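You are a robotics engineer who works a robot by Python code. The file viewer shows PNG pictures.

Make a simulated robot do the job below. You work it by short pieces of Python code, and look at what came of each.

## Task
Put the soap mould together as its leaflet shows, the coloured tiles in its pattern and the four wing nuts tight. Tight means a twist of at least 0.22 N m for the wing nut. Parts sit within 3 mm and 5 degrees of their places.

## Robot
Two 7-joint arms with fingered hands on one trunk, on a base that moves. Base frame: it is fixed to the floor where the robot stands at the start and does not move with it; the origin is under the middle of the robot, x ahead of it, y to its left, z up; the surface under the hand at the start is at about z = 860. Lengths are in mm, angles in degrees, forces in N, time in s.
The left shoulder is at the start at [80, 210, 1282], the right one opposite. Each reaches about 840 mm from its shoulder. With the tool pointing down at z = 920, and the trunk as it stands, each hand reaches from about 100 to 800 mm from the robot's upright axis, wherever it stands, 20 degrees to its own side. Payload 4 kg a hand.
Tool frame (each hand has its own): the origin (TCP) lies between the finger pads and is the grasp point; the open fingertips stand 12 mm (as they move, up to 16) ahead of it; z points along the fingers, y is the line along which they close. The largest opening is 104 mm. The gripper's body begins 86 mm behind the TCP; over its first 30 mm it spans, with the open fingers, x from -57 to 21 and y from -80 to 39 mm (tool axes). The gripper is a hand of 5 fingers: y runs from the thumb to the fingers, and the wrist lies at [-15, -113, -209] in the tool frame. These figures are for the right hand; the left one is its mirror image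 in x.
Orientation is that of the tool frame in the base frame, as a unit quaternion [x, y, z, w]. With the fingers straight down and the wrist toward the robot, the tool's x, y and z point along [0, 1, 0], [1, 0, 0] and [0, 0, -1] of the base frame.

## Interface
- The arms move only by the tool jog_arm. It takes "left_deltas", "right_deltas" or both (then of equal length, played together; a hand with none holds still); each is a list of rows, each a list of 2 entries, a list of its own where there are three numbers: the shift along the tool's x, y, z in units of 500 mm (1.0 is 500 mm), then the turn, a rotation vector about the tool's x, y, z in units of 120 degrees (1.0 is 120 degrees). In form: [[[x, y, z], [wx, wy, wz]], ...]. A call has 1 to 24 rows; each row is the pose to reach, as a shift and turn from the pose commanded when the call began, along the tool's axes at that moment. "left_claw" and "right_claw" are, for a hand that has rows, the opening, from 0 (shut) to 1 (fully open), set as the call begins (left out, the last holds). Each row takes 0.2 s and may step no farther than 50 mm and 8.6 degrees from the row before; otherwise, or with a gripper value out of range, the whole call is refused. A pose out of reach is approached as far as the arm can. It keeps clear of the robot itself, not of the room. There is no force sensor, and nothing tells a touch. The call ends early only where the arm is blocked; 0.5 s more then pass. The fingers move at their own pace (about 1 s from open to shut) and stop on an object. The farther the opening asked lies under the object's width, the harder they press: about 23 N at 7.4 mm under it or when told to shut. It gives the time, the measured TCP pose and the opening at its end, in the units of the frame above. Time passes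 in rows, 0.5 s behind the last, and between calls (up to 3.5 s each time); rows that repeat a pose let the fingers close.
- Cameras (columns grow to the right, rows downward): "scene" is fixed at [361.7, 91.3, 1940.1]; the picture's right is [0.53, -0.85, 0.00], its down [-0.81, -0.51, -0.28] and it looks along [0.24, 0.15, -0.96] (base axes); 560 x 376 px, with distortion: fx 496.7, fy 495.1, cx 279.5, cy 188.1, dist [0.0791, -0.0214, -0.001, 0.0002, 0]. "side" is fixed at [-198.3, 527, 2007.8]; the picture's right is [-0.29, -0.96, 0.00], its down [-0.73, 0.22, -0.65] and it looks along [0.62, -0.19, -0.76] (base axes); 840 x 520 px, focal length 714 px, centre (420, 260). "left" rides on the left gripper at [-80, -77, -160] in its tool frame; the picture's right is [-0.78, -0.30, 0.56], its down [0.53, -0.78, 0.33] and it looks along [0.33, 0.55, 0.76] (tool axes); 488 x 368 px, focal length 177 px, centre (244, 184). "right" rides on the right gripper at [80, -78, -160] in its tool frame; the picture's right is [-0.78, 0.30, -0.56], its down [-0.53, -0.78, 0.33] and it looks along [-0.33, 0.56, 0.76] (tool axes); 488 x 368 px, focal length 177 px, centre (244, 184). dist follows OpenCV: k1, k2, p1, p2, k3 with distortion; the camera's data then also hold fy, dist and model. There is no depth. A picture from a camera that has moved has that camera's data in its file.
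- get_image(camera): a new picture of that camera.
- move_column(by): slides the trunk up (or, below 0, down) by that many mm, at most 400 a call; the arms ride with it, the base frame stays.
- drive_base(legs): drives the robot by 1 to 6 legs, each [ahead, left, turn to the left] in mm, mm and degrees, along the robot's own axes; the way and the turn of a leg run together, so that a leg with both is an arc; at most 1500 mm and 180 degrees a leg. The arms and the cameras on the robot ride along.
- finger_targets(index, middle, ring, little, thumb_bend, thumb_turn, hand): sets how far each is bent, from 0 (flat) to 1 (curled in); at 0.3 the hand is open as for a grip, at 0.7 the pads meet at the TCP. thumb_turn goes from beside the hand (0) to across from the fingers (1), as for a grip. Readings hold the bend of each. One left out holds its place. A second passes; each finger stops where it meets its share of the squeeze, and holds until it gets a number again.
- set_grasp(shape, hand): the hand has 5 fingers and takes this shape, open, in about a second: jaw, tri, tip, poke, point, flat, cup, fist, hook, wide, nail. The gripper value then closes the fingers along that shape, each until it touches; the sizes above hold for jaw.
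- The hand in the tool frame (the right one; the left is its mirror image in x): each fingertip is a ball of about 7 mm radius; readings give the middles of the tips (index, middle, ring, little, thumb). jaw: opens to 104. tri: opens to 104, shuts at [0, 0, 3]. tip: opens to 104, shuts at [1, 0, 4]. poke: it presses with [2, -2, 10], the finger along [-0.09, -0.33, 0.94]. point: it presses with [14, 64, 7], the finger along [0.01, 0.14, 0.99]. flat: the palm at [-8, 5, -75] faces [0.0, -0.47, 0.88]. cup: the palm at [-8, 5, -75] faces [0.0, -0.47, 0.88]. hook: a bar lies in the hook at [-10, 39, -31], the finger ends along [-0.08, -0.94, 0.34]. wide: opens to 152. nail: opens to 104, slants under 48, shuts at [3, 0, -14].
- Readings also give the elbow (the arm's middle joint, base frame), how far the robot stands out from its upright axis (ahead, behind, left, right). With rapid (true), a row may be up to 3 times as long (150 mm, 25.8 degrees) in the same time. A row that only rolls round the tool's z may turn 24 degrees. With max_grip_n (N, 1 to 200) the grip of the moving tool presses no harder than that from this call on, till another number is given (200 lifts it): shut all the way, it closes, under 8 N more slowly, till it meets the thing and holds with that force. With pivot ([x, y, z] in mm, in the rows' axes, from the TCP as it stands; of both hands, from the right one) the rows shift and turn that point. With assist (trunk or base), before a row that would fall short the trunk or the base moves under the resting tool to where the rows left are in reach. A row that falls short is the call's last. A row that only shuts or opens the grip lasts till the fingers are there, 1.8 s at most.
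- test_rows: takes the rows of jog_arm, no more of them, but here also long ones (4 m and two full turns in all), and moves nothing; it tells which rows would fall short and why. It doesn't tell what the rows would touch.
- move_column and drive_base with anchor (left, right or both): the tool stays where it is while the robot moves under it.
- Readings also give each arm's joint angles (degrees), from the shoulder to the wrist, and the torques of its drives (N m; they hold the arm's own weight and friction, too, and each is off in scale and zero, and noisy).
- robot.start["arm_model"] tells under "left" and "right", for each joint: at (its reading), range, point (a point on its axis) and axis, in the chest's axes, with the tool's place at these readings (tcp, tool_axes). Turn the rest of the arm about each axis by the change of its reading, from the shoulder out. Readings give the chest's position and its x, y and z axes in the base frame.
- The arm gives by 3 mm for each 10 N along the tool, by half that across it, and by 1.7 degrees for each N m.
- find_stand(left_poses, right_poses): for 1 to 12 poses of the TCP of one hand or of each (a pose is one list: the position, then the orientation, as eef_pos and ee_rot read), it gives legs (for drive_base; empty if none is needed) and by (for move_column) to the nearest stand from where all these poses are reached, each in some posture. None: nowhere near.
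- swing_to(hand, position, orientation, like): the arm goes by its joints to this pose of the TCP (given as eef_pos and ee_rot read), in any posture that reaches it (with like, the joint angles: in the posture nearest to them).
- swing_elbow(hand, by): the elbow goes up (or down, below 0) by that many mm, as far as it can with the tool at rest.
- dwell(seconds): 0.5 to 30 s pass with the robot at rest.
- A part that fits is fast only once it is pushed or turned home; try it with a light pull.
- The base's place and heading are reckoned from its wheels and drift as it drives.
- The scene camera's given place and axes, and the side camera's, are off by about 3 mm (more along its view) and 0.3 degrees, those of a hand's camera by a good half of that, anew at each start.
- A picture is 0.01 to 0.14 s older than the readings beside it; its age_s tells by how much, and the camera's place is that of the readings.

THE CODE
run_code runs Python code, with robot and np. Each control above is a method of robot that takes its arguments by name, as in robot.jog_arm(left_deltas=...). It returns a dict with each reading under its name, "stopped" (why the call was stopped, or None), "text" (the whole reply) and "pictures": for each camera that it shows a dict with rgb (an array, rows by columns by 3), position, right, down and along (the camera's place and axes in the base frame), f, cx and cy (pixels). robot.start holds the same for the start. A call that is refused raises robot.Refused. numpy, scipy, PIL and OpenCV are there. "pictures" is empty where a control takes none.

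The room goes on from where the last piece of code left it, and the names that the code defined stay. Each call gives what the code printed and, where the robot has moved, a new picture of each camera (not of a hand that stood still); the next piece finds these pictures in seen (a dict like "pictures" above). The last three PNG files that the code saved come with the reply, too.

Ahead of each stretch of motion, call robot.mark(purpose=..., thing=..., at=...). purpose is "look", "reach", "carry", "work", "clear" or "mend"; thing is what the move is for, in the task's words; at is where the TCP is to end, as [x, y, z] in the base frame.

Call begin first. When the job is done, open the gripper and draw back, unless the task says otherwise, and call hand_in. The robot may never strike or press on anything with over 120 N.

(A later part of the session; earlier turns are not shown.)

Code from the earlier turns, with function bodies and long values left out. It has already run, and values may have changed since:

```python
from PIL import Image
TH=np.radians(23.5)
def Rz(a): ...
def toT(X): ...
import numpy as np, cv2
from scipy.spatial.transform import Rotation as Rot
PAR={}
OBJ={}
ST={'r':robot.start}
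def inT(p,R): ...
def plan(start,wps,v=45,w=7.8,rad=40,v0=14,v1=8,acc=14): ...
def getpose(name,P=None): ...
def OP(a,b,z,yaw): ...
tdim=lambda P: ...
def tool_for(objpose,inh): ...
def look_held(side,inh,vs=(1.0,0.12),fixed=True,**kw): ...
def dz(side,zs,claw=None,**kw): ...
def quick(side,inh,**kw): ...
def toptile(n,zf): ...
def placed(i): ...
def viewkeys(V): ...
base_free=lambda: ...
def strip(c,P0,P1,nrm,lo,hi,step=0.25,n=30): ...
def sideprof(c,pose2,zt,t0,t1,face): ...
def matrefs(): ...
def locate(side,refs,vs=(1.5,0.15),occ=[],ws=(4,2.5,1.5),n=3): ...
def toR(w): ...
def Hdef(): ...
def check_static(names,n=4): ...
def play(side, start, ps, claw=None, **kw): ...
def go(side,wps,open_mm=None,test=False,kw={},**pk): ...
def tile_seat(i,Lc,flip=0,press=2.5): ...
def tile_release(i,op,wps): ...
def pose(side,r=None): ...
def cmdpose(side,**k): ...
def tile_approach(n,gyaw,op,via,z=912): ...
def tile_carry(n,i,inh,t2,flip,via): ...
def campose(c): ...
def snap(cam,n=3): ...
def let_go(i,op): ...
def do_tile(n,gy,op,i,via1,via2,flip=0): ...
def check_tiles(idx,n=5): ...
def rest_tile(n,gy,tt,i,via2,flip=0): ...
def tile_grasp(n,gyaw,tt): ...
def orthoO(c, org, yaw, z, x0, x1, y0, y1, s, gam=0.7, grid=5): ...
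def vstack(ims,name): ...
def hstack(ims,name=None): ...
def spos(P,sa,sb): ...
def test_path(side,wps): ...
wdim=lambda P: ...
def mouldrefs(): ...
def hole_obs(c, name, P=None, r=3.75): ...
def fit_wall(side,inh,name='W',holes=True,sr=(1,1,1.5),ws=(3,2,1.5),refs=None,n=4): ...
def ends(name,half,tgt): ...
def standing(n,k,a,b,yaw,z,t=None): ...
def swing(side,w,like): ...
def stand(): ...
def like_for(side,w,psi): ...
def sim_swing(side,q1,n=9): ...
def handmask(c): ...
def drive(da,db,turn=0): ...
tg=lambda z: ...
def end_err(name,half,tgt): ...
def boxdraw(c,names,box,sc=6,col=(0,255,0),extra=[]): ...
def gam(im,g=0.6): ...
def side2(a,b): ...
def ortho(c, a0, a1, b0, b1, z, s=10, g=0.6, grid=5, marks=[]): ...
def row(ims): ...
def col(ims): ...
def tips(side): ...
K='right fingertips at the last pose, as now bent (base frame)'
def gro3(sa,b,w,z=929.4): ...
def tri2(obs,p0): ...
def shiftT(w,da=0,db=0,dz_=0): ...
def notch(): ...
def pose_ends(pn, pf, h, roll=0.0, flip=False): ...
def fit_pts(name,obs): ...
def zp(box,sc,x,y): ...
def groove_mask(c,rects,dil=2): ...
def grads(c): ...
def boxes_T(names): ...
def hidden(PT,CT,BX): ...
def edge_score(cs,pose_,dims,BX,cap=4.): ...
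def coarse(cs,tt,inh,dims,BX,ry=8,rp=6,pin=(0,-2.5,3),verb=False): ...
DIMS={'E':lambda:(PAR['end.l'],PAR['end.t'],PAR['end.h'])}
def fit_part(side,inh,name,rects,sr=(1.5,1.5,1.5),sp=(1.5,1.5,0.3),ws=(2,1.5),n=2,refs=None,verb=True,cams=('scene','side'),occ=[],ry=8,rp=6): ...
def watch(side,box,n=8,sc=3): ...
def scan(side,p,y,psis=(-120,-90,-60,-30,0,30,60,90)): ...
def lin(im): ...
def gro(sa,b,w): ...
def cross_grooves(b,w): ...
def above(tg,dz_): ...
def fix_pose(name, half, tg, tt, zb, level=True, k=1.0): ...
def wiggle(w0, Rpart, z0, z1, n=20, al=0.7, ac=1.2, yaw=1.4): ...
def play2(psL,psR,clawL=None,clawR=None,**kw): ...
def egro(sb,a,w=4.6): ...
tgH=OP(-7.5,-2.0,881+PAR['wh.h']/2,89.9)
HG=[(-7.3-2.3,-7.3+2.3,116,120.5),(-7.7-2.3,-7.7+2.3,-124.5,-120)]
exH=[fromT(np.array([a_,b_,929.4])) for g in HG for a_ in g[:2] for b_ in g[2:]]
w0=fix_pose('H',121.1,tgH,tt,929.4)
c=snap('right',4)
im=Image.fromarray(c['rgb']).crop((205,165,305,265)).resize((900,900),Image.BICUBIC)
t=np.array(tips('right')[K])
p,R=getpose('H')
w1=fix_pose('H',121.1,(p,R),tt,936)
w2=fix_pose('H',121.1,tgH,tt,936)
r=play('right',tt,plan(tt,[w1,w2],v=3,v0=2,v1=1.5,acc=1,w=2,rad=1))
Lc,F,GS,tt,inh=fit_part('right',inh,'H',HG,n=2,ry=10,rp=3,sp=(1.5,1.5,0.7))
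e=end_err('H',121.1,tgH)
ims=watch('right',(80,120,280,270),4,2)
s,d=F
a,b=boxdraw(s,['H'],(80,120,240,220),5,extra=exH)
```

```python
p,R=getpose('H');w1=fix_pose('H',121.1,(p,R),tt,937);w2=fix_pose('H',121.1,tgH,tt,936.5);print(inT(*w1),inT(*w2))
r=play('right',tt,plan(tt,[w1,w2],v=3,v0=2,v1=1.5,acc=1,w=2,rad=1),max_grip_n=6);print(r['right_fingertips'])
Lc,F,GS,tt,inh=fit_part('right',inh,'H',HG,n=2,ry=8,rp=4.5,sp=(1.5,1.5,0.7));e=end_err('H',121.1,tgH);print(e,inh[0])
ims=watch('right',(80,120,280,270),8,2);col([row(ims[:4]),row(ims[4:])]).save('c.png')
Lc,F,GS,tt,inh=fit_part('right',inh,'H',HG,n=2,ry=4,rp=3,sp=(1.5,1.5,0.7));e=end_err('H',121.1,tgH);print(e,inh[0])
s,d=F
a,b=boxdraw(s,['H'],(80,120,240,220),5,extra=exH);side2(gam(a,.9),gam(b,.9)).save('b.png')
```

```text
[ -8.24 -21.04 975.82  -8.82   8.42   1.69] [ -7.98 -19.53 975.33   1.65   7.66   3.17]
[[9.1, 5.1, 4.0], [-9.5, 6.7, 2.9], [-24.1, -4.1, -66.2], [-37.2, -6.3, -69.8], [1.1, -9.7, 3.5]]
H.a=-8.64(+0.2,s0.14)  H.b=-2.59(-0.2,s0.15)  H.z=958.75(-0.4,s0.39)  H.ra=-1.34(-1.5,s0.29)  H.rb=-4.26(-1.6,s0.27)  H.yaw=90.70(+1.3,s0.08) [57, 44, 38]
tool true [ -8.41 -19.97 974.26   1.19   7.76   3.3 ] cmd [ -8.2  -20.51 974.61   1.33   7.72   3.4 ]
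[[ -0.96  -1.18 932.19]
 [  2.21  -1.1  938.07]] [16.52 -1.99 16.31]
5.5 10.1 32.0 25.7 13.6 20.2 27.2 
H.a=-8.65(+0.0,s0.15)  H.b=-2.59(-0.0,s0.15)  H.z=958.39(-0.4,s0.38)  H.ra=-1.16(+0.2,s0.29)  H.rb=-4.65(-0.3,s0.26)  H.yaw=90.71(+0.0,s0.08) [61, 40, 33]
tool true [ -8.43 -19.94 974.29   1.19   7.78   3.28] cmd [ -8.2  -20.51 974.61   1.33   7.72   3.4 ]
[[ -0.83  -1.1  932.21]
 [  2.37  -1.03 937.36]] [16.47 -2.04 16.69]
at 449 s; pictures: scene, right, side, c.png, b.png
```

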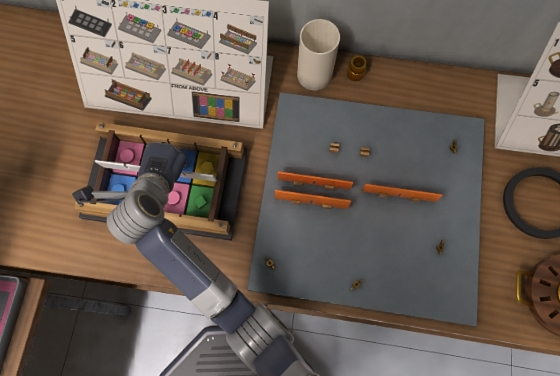

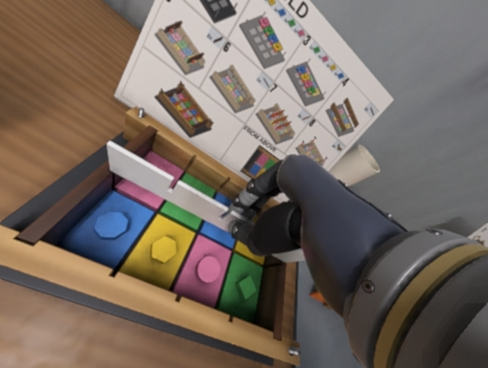

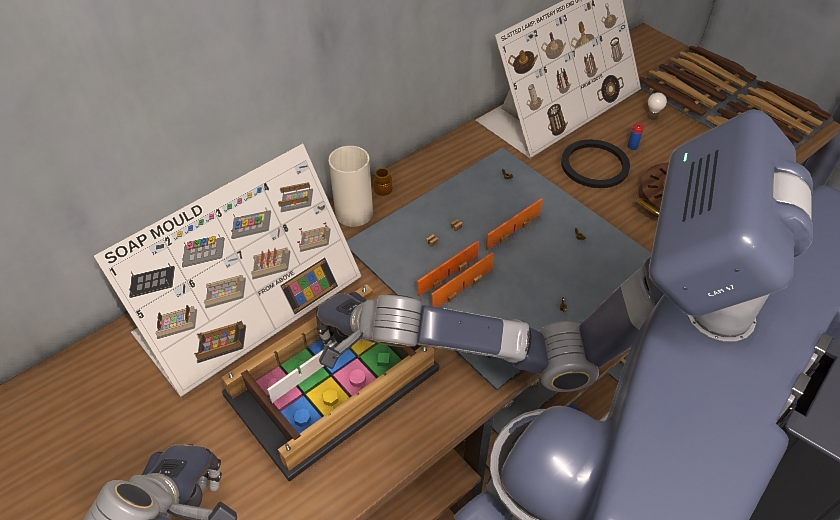

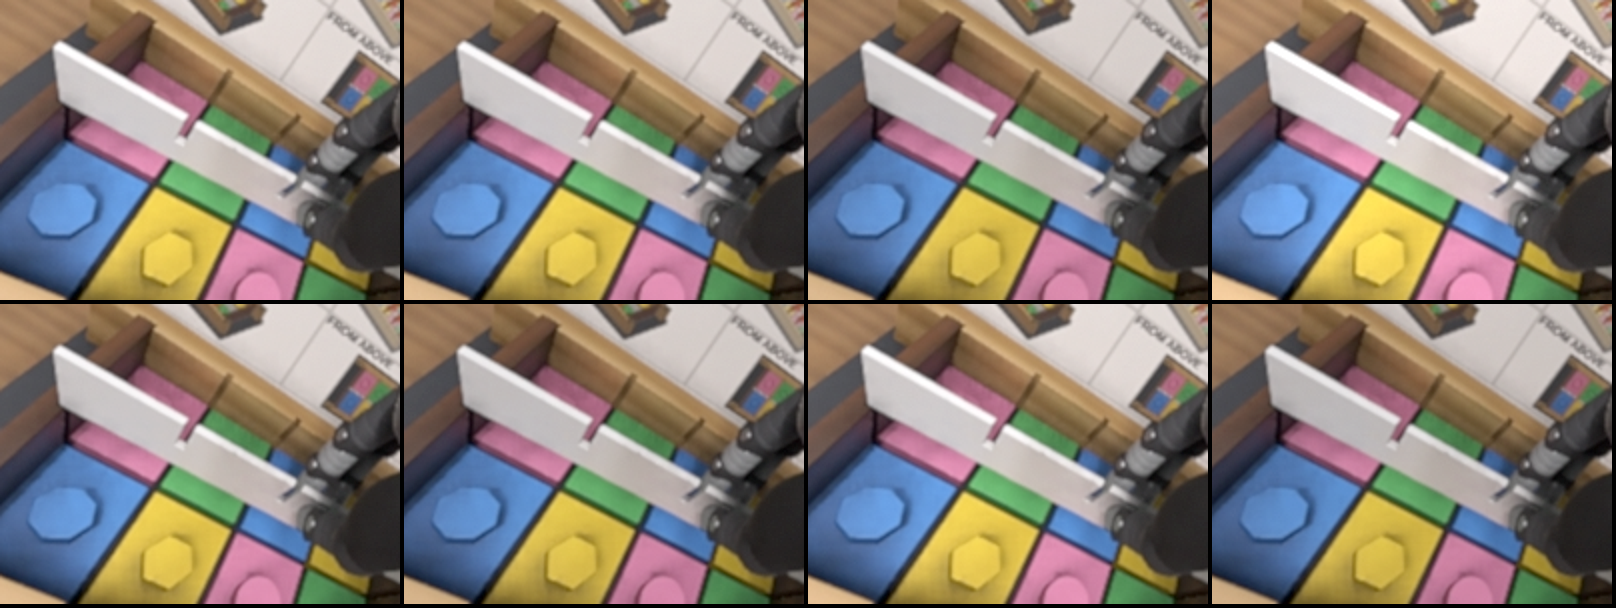

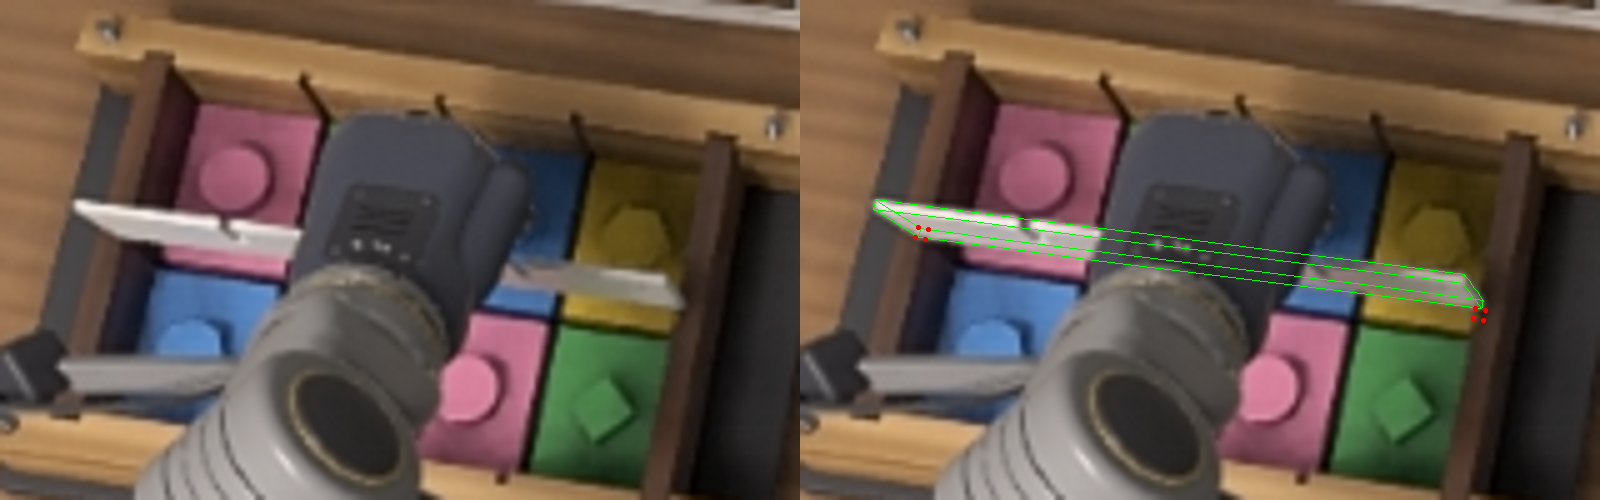

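```python
def end_pose(name,half,tg,tt,e0,e1):
    # tool pose putting the lower end points at offsets e0 (+x end) and e1 (-x end): (da, db, z), no extra roll
    p,R=getpose(name);hh=DIMS[name]()[2]
    cur=[p+R@[s_*half,0,-hh/2] for s_ in(1,-1)];des=[tg[0]+tg[1]@[s_*half,0,0]+Rz(TH)@[e_[0],e_[1],0] for s_,e_ in((1,e0),(-1,e1))]
    des[0][2]=e0[2];des[1][2]=e1[2]
    u=cur[0]-cur[1];v=des[0]-des[1];u/=np.linalg.norm(u);v/=np.linalg.norm(v);dR=Rot.from_rotvec(np.cross(u,v)).as_matrix()
    return ((des[0]+des[1])/2+dR@(tt[0]-(cur[0]+cur[1])/2),dR@tt[1])
def lin_rows(name,half,tg,tt,keysE):
    # keysE: list of (n rows, e0, e1), from the present ends
    e=end_err(name,half,tg);prev=(e[0],e[1]);ps=[]
    for n,e0,e1 in keysE:
        e0=np.array(e0,float);e1=np.array(e1,float)
        for k in range(1,n+1): ps.append(end_pose(name,half,tg,tt,prev[0]+(e0-prev[0])*k/n,prev[1]+(e1-prev[1])*k/n))
        prev=(e0,e1)
    return ps
robot.mark(purpose='carry',thing='white long divider',at=[float(x) for x in tool_for(tgH,inh)[0]])
ps=lin_rows('H',121.1,tgH,tt,[(3,(-2.2,-0.2,931),(1,-0.2,936.5)),(9,(4,-0.2,927.8),(0,-0.2,936)),(3,(0.5,-0.2,926.5),(0,-0.2,935.5))])
r=play('right',tt,ps);print(r['right_fingertips'])
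Lc,F,GS,tt,inh=fit_part('right',inh,'H',HG,n=2,ry=6,rp=4.5,sp=(1.5,1.5,0.7));e=end_err('H',121.1,tgH);print(e,inh[0])
s,d=F
a,b=boxdraw(Lc,['H'],(85,125,165,195),9,extra=exH);side2(gam(a,.7),gam(b,.7)).save('a.png')
a,b=boxdraw(s,['H'],(80,120,240,220),5,extra=exH);side2(gam(a,.9),gam(b,.9)).save('b.png')
```

```text
[[9.1, 5.1, 4.0], [-8.1, 5.8, 3.8], [-24.1, -4.1, -66.2], [-37.2, -6.3, -69.8], [-0.7, -10.4, 3.3]]
H.a=-9.78(-0.7,s0.17)  H.b=-0.81(+0.2,s0.17)  H.z=956.35(+0.1,s0.43)  H.ra=-0.63(+1.3,s0.31)  H.rb=-5.08(-0.5,s0.26)  H.yaw=92.56(+2.9,s0.09) [59, 40, 26]
tool true [ -9.16 -18.16 972.33   0.25   7.76   2.43] cmd [ -9.   -18.98 971.09   0.58   7.79   2.38]
[[ -5.72   0.8  930.95]
 [  5.34   1.06 934.56]] [16.68 -2.71 16.48]
at 452 s; pictures: scene, side, a.png, b.png
```

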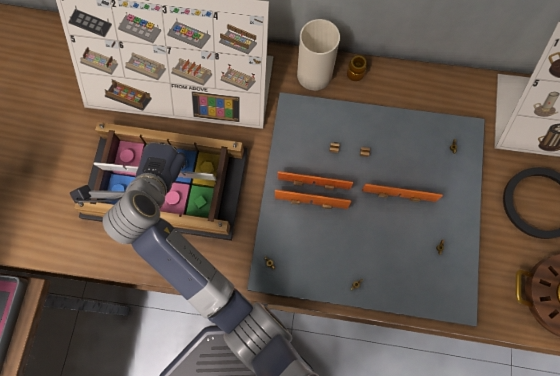

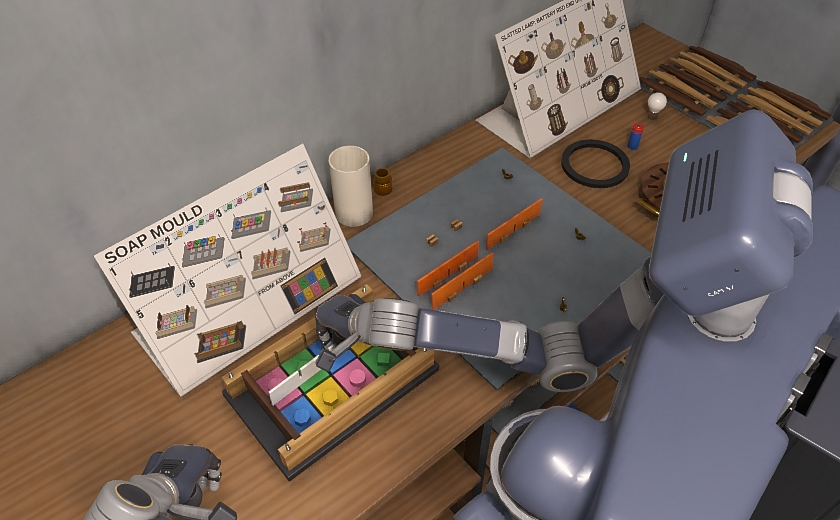

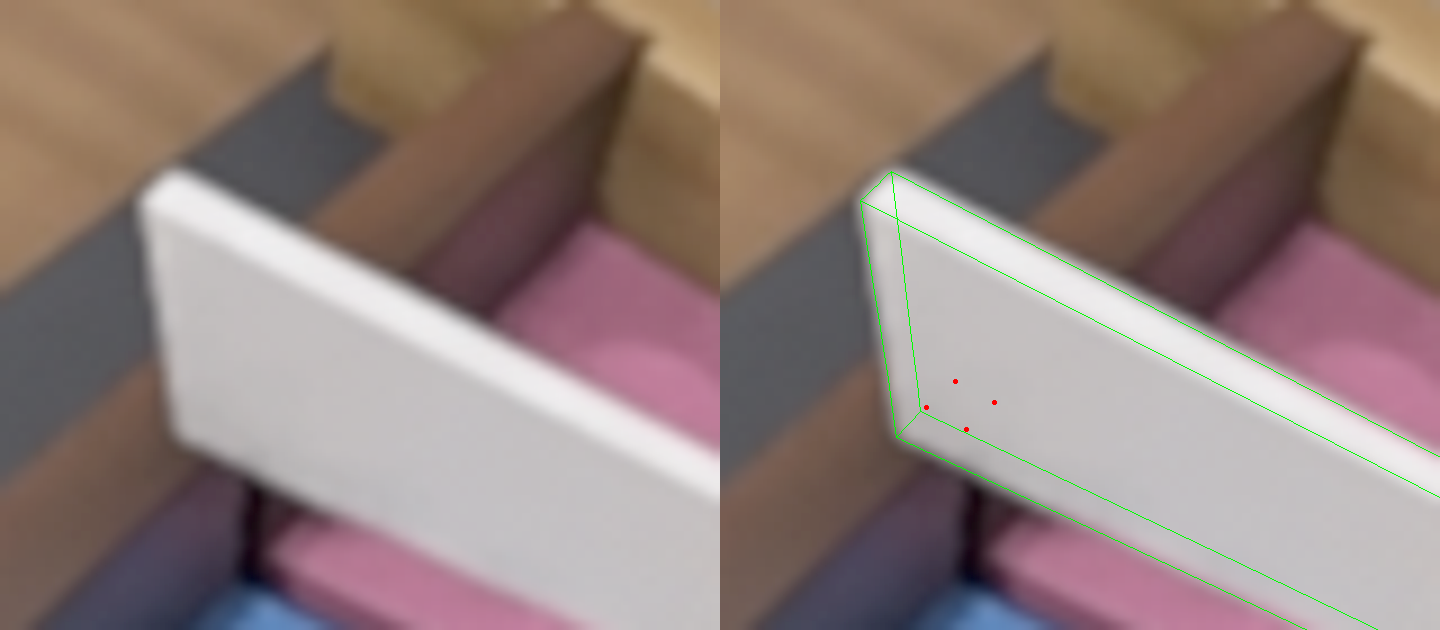

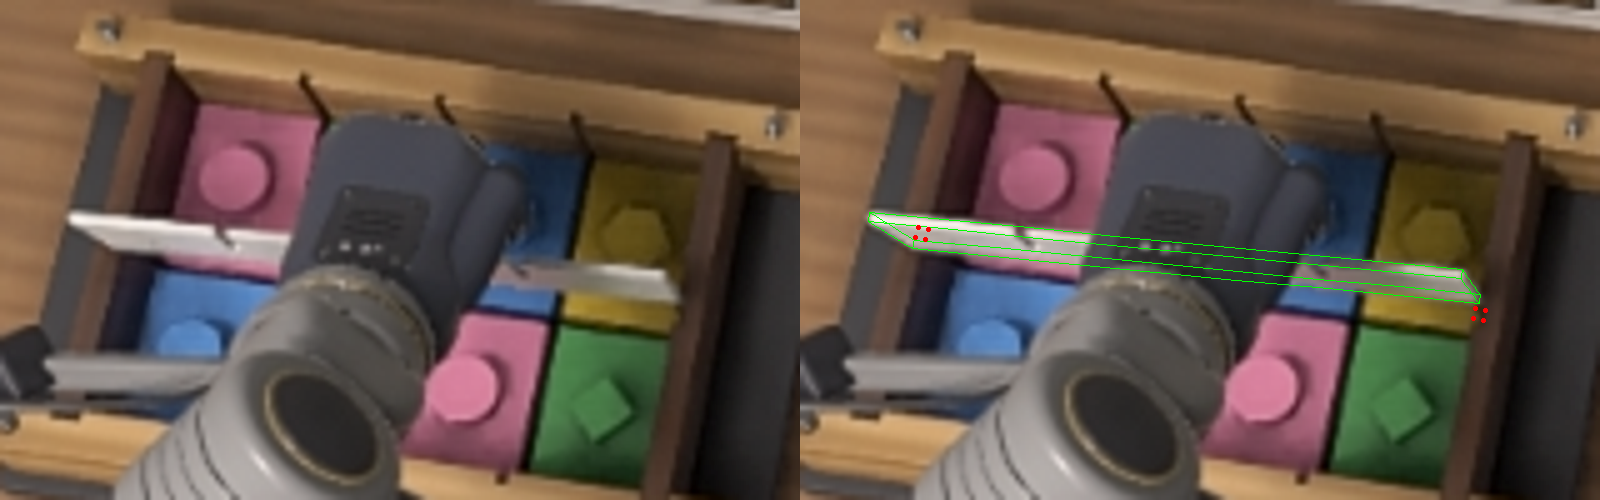

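```python
e=end_err('H',121.1,tgH)
ps=lin_rows('H',121.1,tgH,tt,[(3,e[0]+[0,-0.7,5],e[1]+[0,-0.7,1.5]),(3,e[0]+[3,-1.4,7],e[1]+[0.5,-1.4,2])])
r=play('right',tt,ps)
Lc,F,GS,tt,inh=fit_part('right',inh,'H',HG,n=2,ry=6,rp=3,sp=(1.5,1.5,0.7));e=end_err('H',121.1,tgH);print(e,inh[0]);inhF=inh
if e[0,2]>931.5 and abs(e[0,0])<9:
    ps=lin_rows('H',121.1,tgH,tt,[(3,(2.5,-0.6,931.5),(0.5,-0.6,937)),(10,(1.5,-0.6,926),(0.5,-0.6,936))])
    r=play('right',tt,ps)
    Lc,F,GS,tt,inh=fit_part('right',inh,'H',HG,n=2,ry=6,rp=4.5,sp=(1.5,1.5,0.7));e=end_err('H',121.1,tgH);print(e,inh[0])
s,d=F
a,b=boxdraw(Lc,['H'],(85,125,165,195),9,extra=exH);side2(gam(a,.7),gam(b,.7)).save('a.png')
a,b=boxdraw(s,['H'],(80,120,240,220),5,extra=exH);side2(gam(a,.9),gam(b,.9)).save('b.png')
```

```text
H.a=-7.01(+0.3,s0.16)  H.b=-2.78(+0.1,s0.15)  H.z=960.46(+0.8,s0.39)  H.ra=1.90(+1.4,s0.29)  H.rb=-4.52(+0.8,s0.26)  H.yaw=91.36(-0.7,s0.08) [60, 45, 35]
tool true [ -6.81 -20.6  975.3   -0.35   7.97   3.54] cmd [ -7.4  -21.18 975.23  -0.17   7.77   3.47]
[[ -0.87  -0.09 940.64]
 [  5.59   0.1  933.09]] [16.86 -2.37 15.74]
H.a=-9.23(-0.1,s0.15)  H.b=-0.27(+0.1,s0.14)  H.z=954.54(-0.4,s0.38)  H.ra=-3.14(-0.9,s0.28)  H.rb=-1.33(+3.1,s0.28)  H.yaw=89.11(-0.6,s0.08) [58, 40, 27]
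tool true [ -9.44 -17.08 971.05  -1.57   7.94  -0.72] cmd [ -9.32 -18.9  970.61  -1.34   7.88  -0.88]
[[  0.57   0.24 924.3 ]
 [ -2.94   0.63 937.49]] [16.96 -2.54 16.17]
at 456 s; pictures: scene, side, a.png, b.png
```

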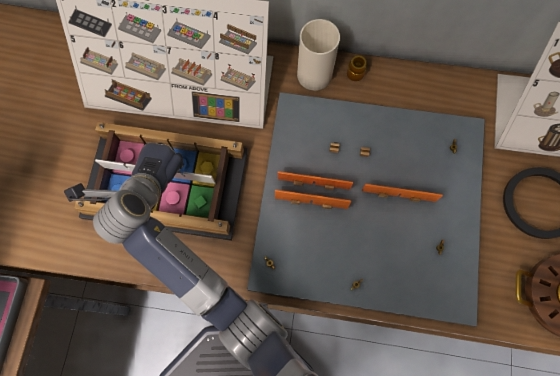

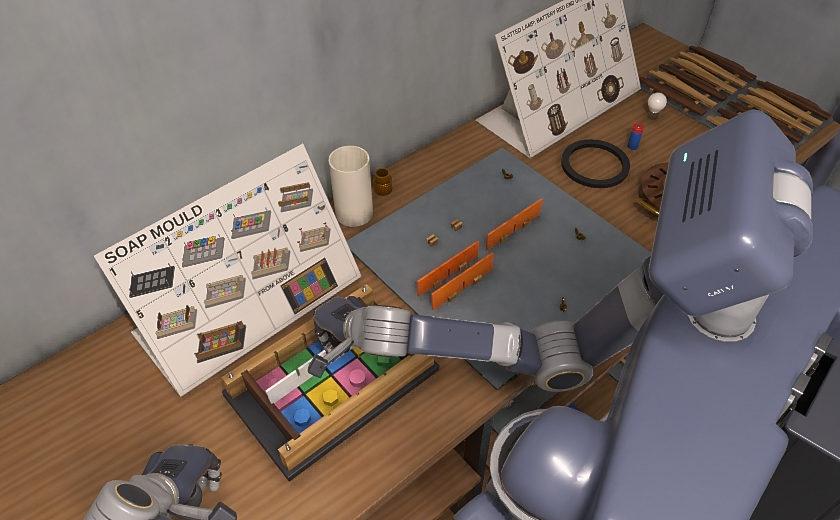

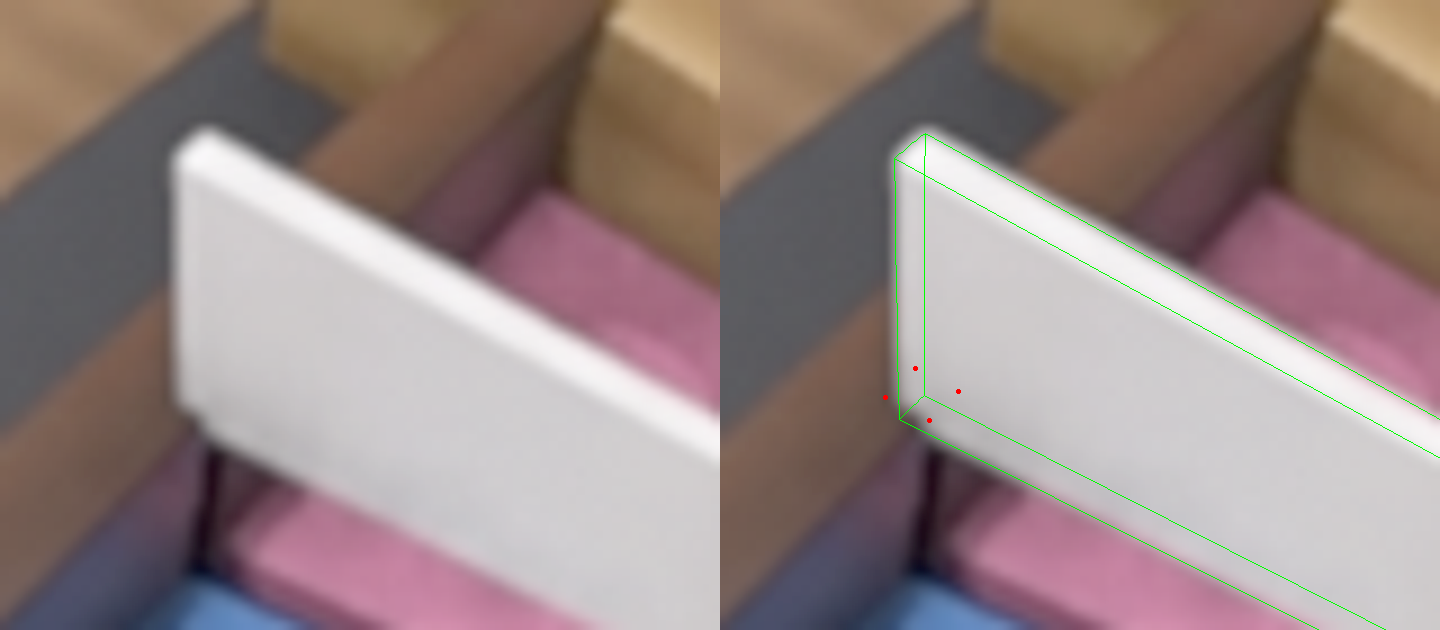

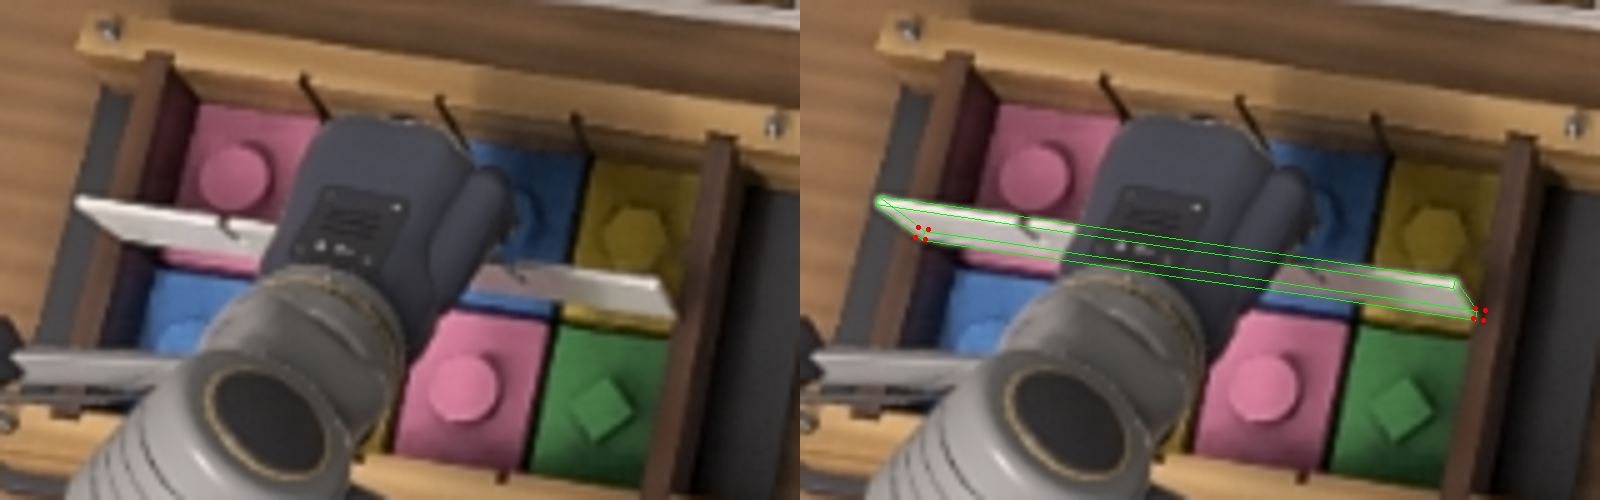

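```python
L0=(0.55,0.1,923)
ps=lin_rows('H',121.1,tgH,tt,[(3,L0,(2.6,0.2,933)),(2,L0,(2.6,0.1,930)),(8,L0,(-2.2,0.1,926.5)),(2,L0,(0,0.1,925))])
r=play('right',tt,ps)
Lc,F,GS,tt,inh=fit_part('right',inh,'H',HG,n=2,ry=4,rp=4.5,sp=(1.5,1.5,0.7));e=end_err('H',121.1,tgH);print(e,inh[0])
s,d=F
a,b=boxdraw(Lc,['H'],(70,110,330,290),3,extra=exH);side2(gam(a,.7),gam(b,.7)).save('a.png')
a,b=boxdraw(s,['H'],(80,120,240,220),5,extra=exH);side2(gam(a,.9),gam(b,.9)).save('b.png')
```

```text
H.a=-7.65(-0.1,s0.16)  H.b=-3.56(-0.7,s0.16)  H.z=946.82(-0.7,s0.38)  H.ra=-3.75(-3.0,s0.29)  H.rb=0.04(+1.7,s0.28)  H.yaw=89.55(-0.4,s0.09) [54, 38, 27]
tool true [ -7.52 -20.38 963.31  -1.01   8.15   1.8 ] cmd [ -7.66 -21.08 962.96  -1.01   7.86   1.84]
[[  0.57  -3.37 915.27]
 [ -0.91  -2.84 931.11]] [16.26 -2.76 16.82]
at 460 s; pictures: scene, right, side, a.png, b.png
```

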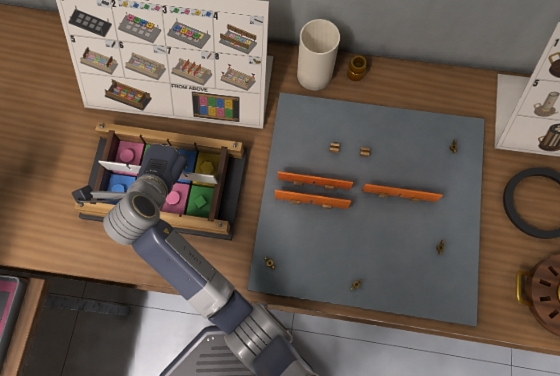

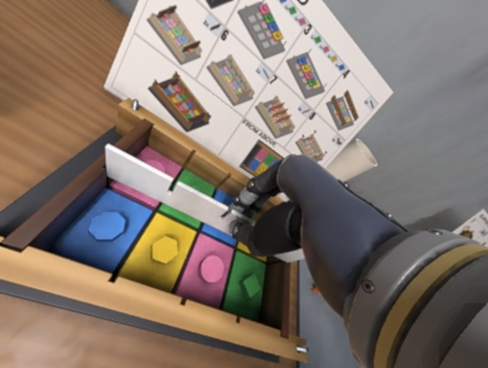

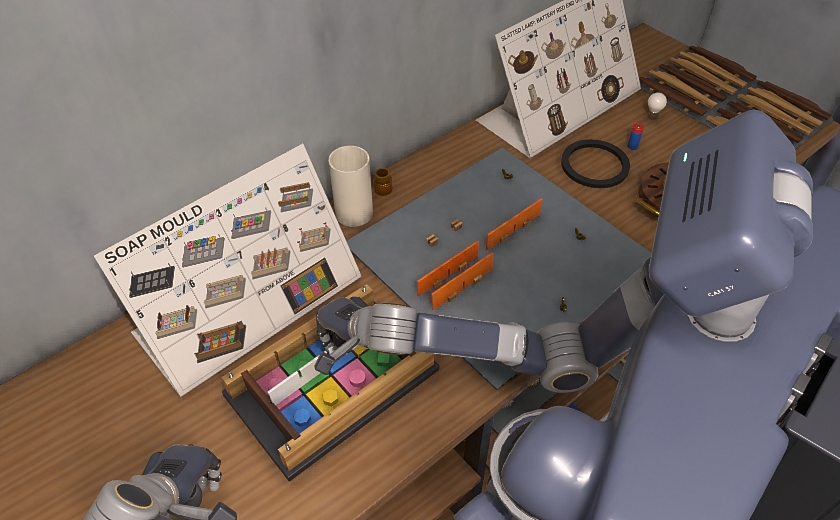

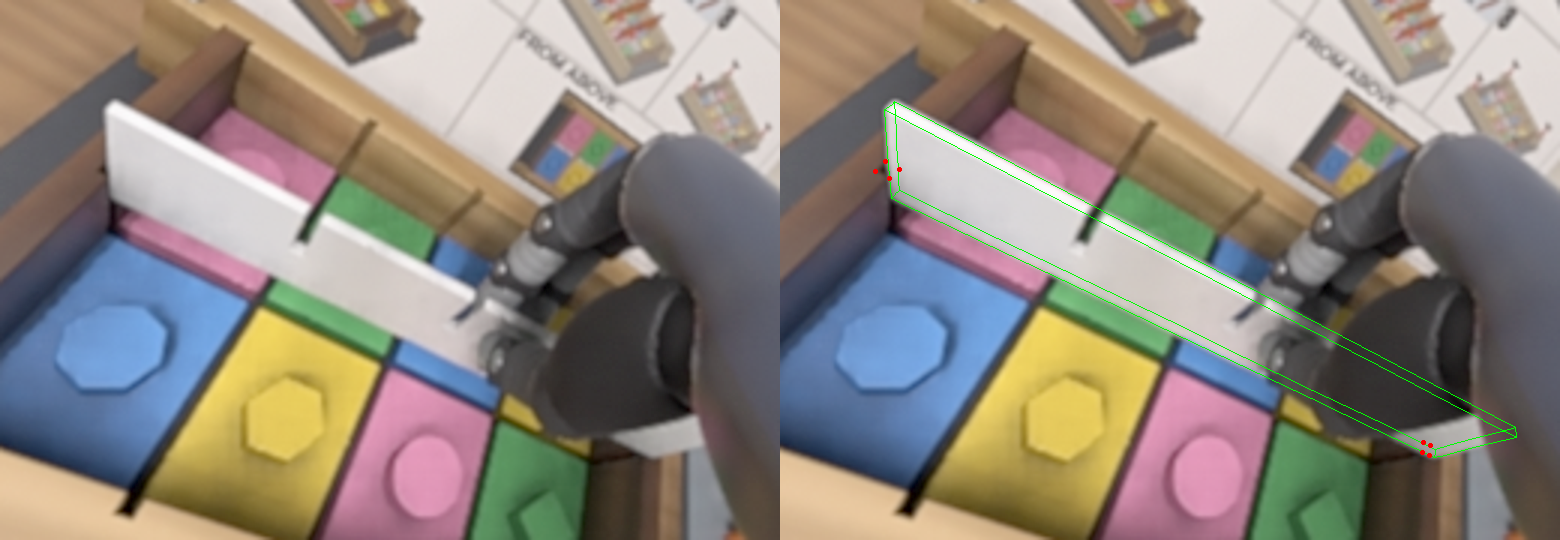

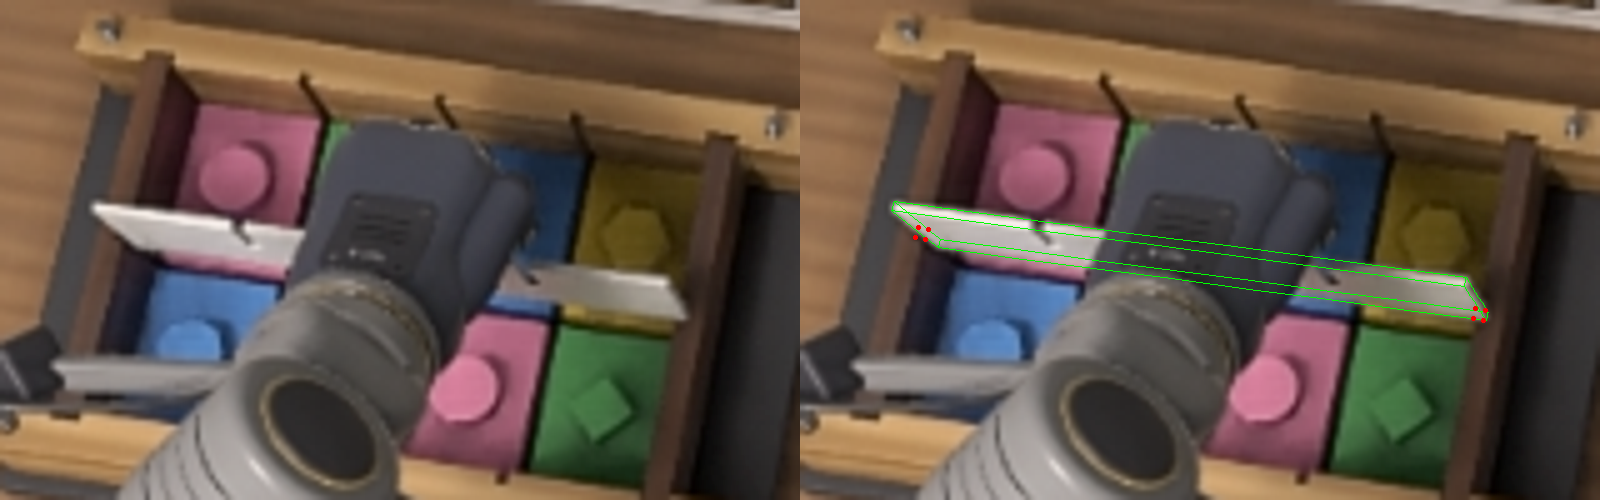

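```python
e=end_err('H',121.1,tgH);L1=e[0]+[0,3.1,1.0];zR=e[1,2]
ps=lin_rows('H',121.1,tgH,tt,[(4,L1,(e[1,0],0.3,zR)),(6,L1,(2.6,0.3,zR-1)),(3,L1,(0.0,0.3,zR-2))])
r=play('right',tt,ps)
Lc,F,GS,tt,inh=fit_part('right',inh,'H',HG,n=2,ry=4,rp=4.5,sp=(1.5,1.5,0.7));e=end_err('H',121.1,tgH);print(e,inh[0])
s,d=F
a,b=boxdraw(Lc,['H'],(70,110,330,290),3,extra=exH);side2(gam(a,.7),gam(b,.7)).save('a.png')
a,b=boxdraw(s,['H'],(80,120,240,220),5,extra=exH);side2(gam(a,.9),gam(b,.9)).save('b.png')
```

```text
H.a=-7.73(-0.3,s0.15)  H.b=-0.53(+0.3,s0.14)  H.z=946.78(+0.9,s0.38)  H.ra=-1.29(+1.9,s0.28)  H.rb=1.07(+0.6,s0.31)  H.yaw=89.38(-0.3,s0.09) [51, 43, 34]
tool true [ -7.12 -17.87 962.16  -0.95   7.72   2.4 ] cmd [ -7.14 -18.45 962.26  -0.9    7.85   2.57]
[[  0.41   0.9  920.35]
 [ -1.75   0.98 925.85]] [16.65 -2.95 15.87]
at 463 s; pictures: scene, side, a.png, b.png
```

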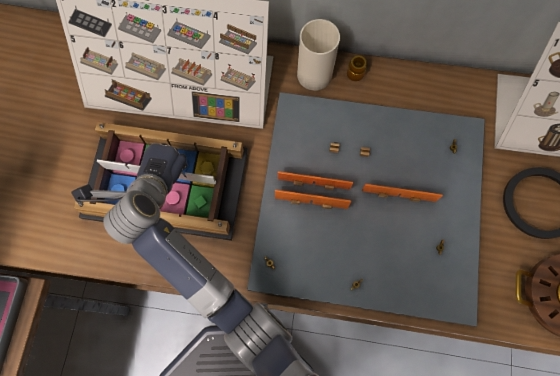

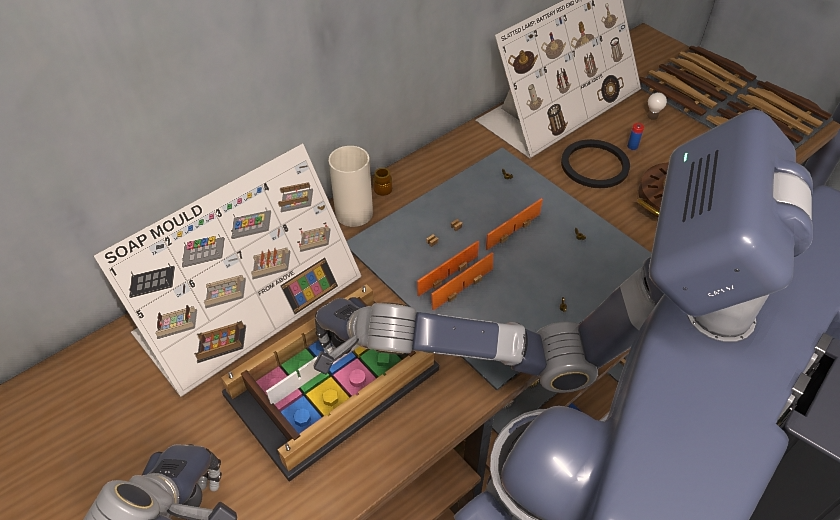

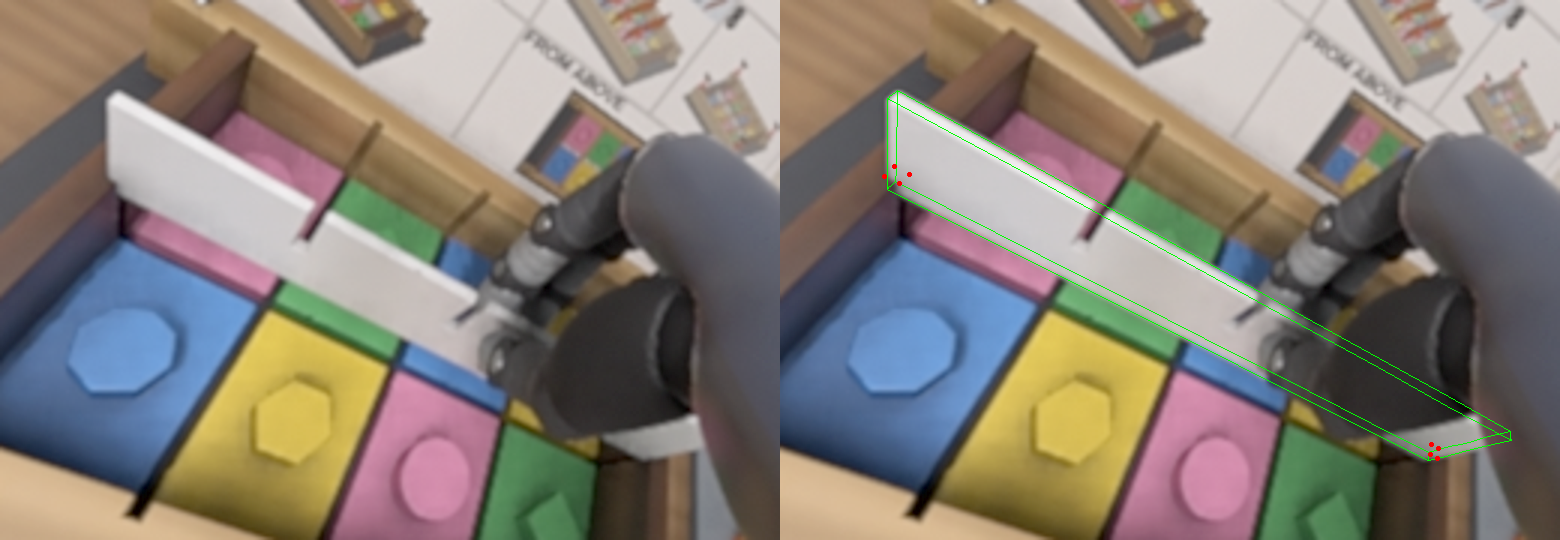

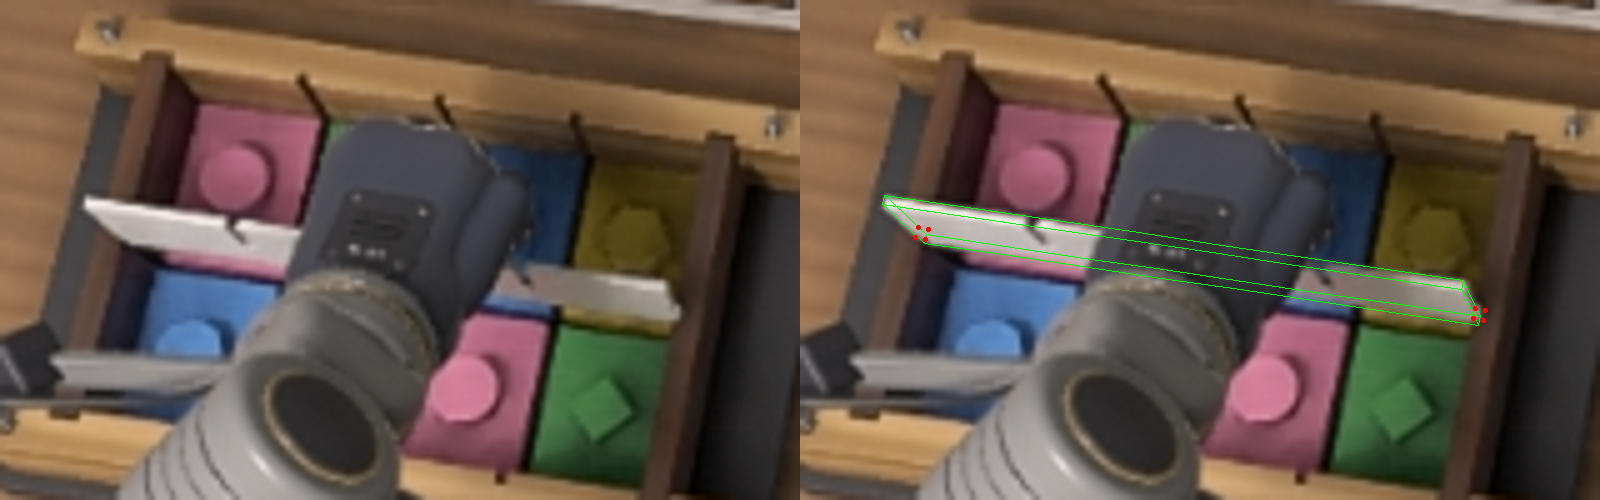

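```python
ps=lin_rows('H',121.1,tgH,tt,[(4,(0.4,0.2,917),(-0.8,0.2,918)),(7,(0.3,0,898),(0,0,898))])
r=play('right',tt,ps)
Lc,F,GS,tt,inh=fit_part('right',inh,'H',HG,n=2,ry=3,rp=3,sp=(1.5,1.5,0.7));e=end_err('H',121.1,tgH);print(e,inh[0])
s,d=F
a,b=boxdraw(Lc,['H'],(70,110,330,290),3,extra=exH);side2(gam(a,.7),gam(b,.7)).save('a.png')
a,b=boxdraw(s,['H'],(80,120,240,220),5,extra=exH);side2(gam(a,.9),gam(b,.9)).save('b.png')
for i in range(8):
    V=toT(OBJ['T%d'%i]['f'](PAR));print(i,np.round(V.min(0),1),np.round(V.max(0),1))
```

```text
H.a=-7.14(+0.0,s0.29)  H.b=-2.01(-0.5,s0.27)  H.z=921.58(-0.5,s0.59)  H.ra=0.68(+0.7,s0.49)  H.rb=0.61(-0.3,s0.31)  H.yaw=89.89(+0.5,s0.23) [35, 38, 28]
tool true [ -6.57 -19.23 937.03  -1.08   7.9    3.7 ] cmd [ -6.19 -20.26 936.77  -0.64   7.83   3.92]
[[  0.13   0.26 899.32]
 [  0.08   0.27 896.47]] [16.14 -3.   16.3 ]
0 [ -4.9  60.7 883. ] [ 68.6 114.1 893.2]
1 [ -5.    1.4 882.8] [ 68.5  54.9 892.9]
2 [ -4.7 -59.  882.6] [ 69.2  -5.1 892.7]
3 [  -4.9 -118.1  882.7] [ 68.6 -64.6 892.8]
4 [-84.7  61.1 882.5] [-11.2 114.6 892.6]
5 [-85.1   1.8 883.1] [-11.5  55.5 893.3]
6 [-84.3 -58.6 882.7] [-10.7  -5.  892.9]
7 [ -84. -118.  883.] [-10.4 -64.5 893.1]
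at 465 s; pictures: scene, right, side, a.png, b.png
```

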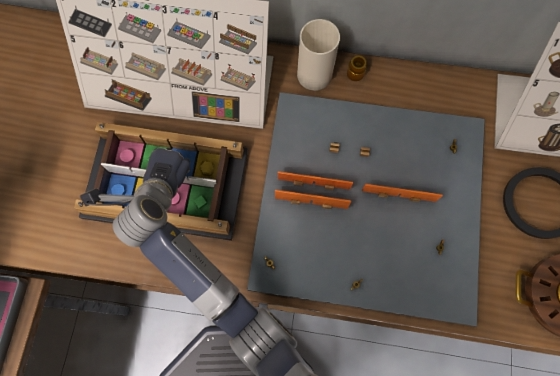

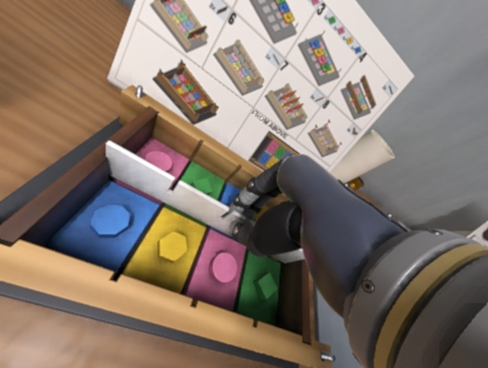

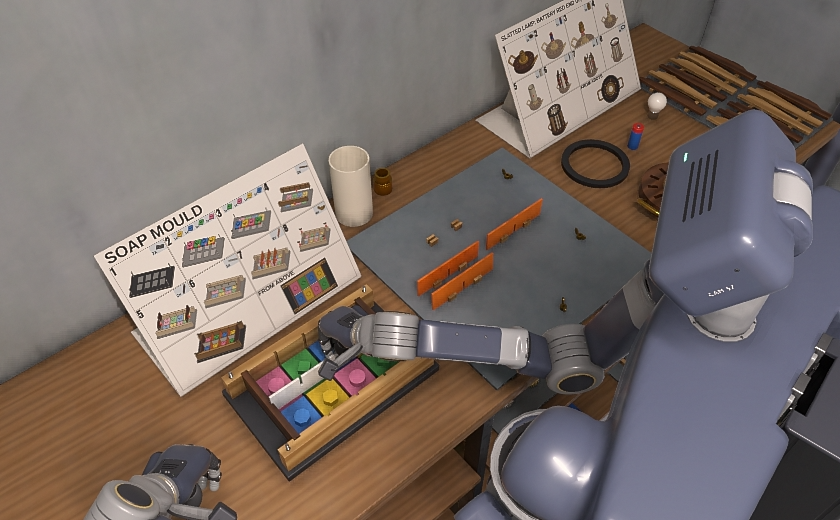

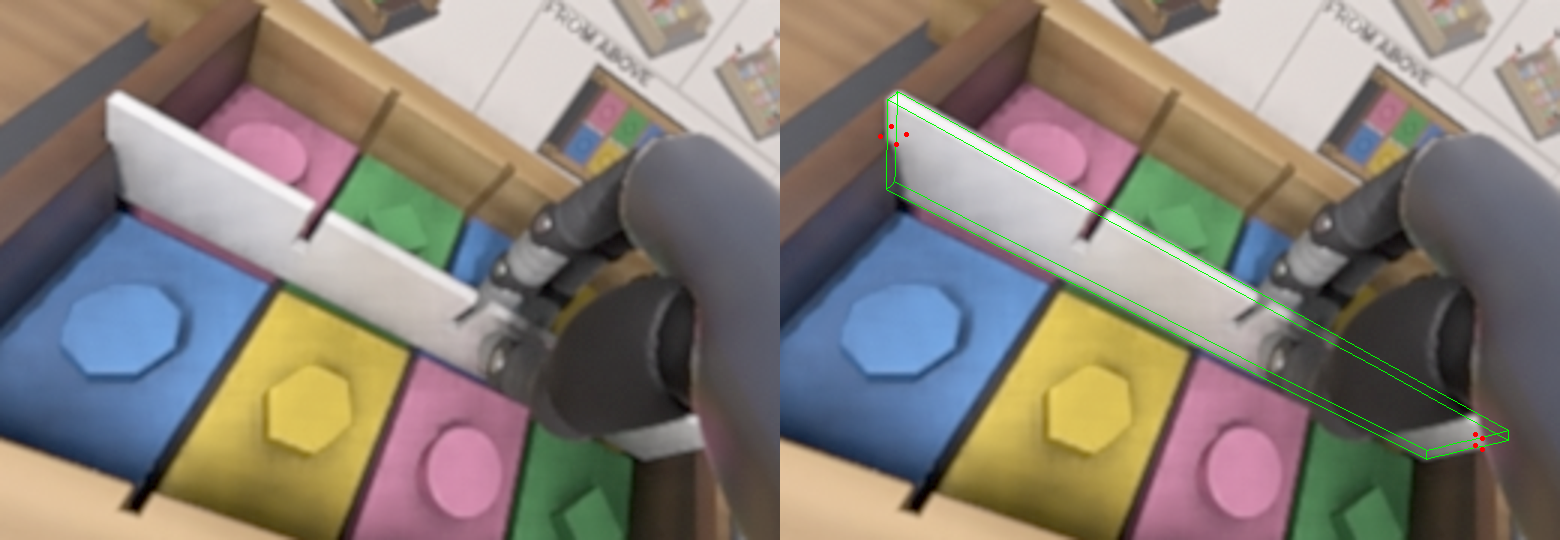

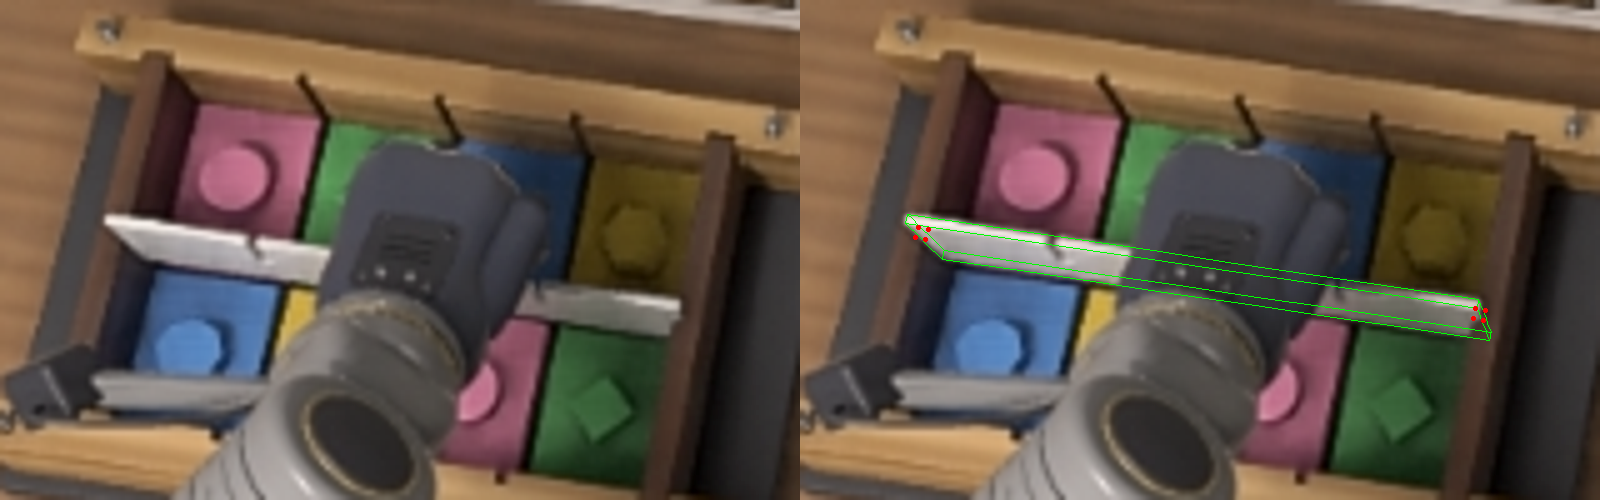

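```python
ps=lin_rows('H',121.1,tgH,tt,[(3,(-0.1,0.1,893.5),(-0.1,0.1,892.5)),(6,(-0.1,0,879.5),(-0.1,0,879.5))])
r=play('right',tt,ps)
Lc,F,GS,tt,inh=fit_part('right',inh,'H',HG,n=2,ry=2,rp=3,sp=(0.5,0.5,2.5));e=end_err('H',121.1,tgH);print(e,inh[0])
s,d=F
a,b=boxdraw(Lc,['H'],(70,110,330,290),3,extra=exH);side2(gam(a,.7),gam(b,.7)).save('a.png')
a,b=boxdraw(s,['H'],(80,120,240,220),5,extra=exH);side2(gam(a,.9),gam(b,.9)).save('b.png')
```

```text
H.a=-4.37(+2.6,s0.44)  H.b=-0.31(+2.0,s0.50)  H.z=901.97(-2.3,s1.00)  H.ra=-1.31(-1.4,s0.84)  H.rb=-0.69(-1.3,s1.17)  H.yaw=89.26(-1.2,s0.41) [18, 25, 15]
tool true [ -6.12 -19.29 919.97  -0.46   7.91   3.14] cmd [ -6.39 -20.07 918.58  -0.53   7.83   3.25]
[[  4.77   1.11 875.53]
 [  2.05   1.19 881.04]] [17.96 -0.91 19.09]
at 467 s; pictures: scene, right, side, a.png, b.png
```

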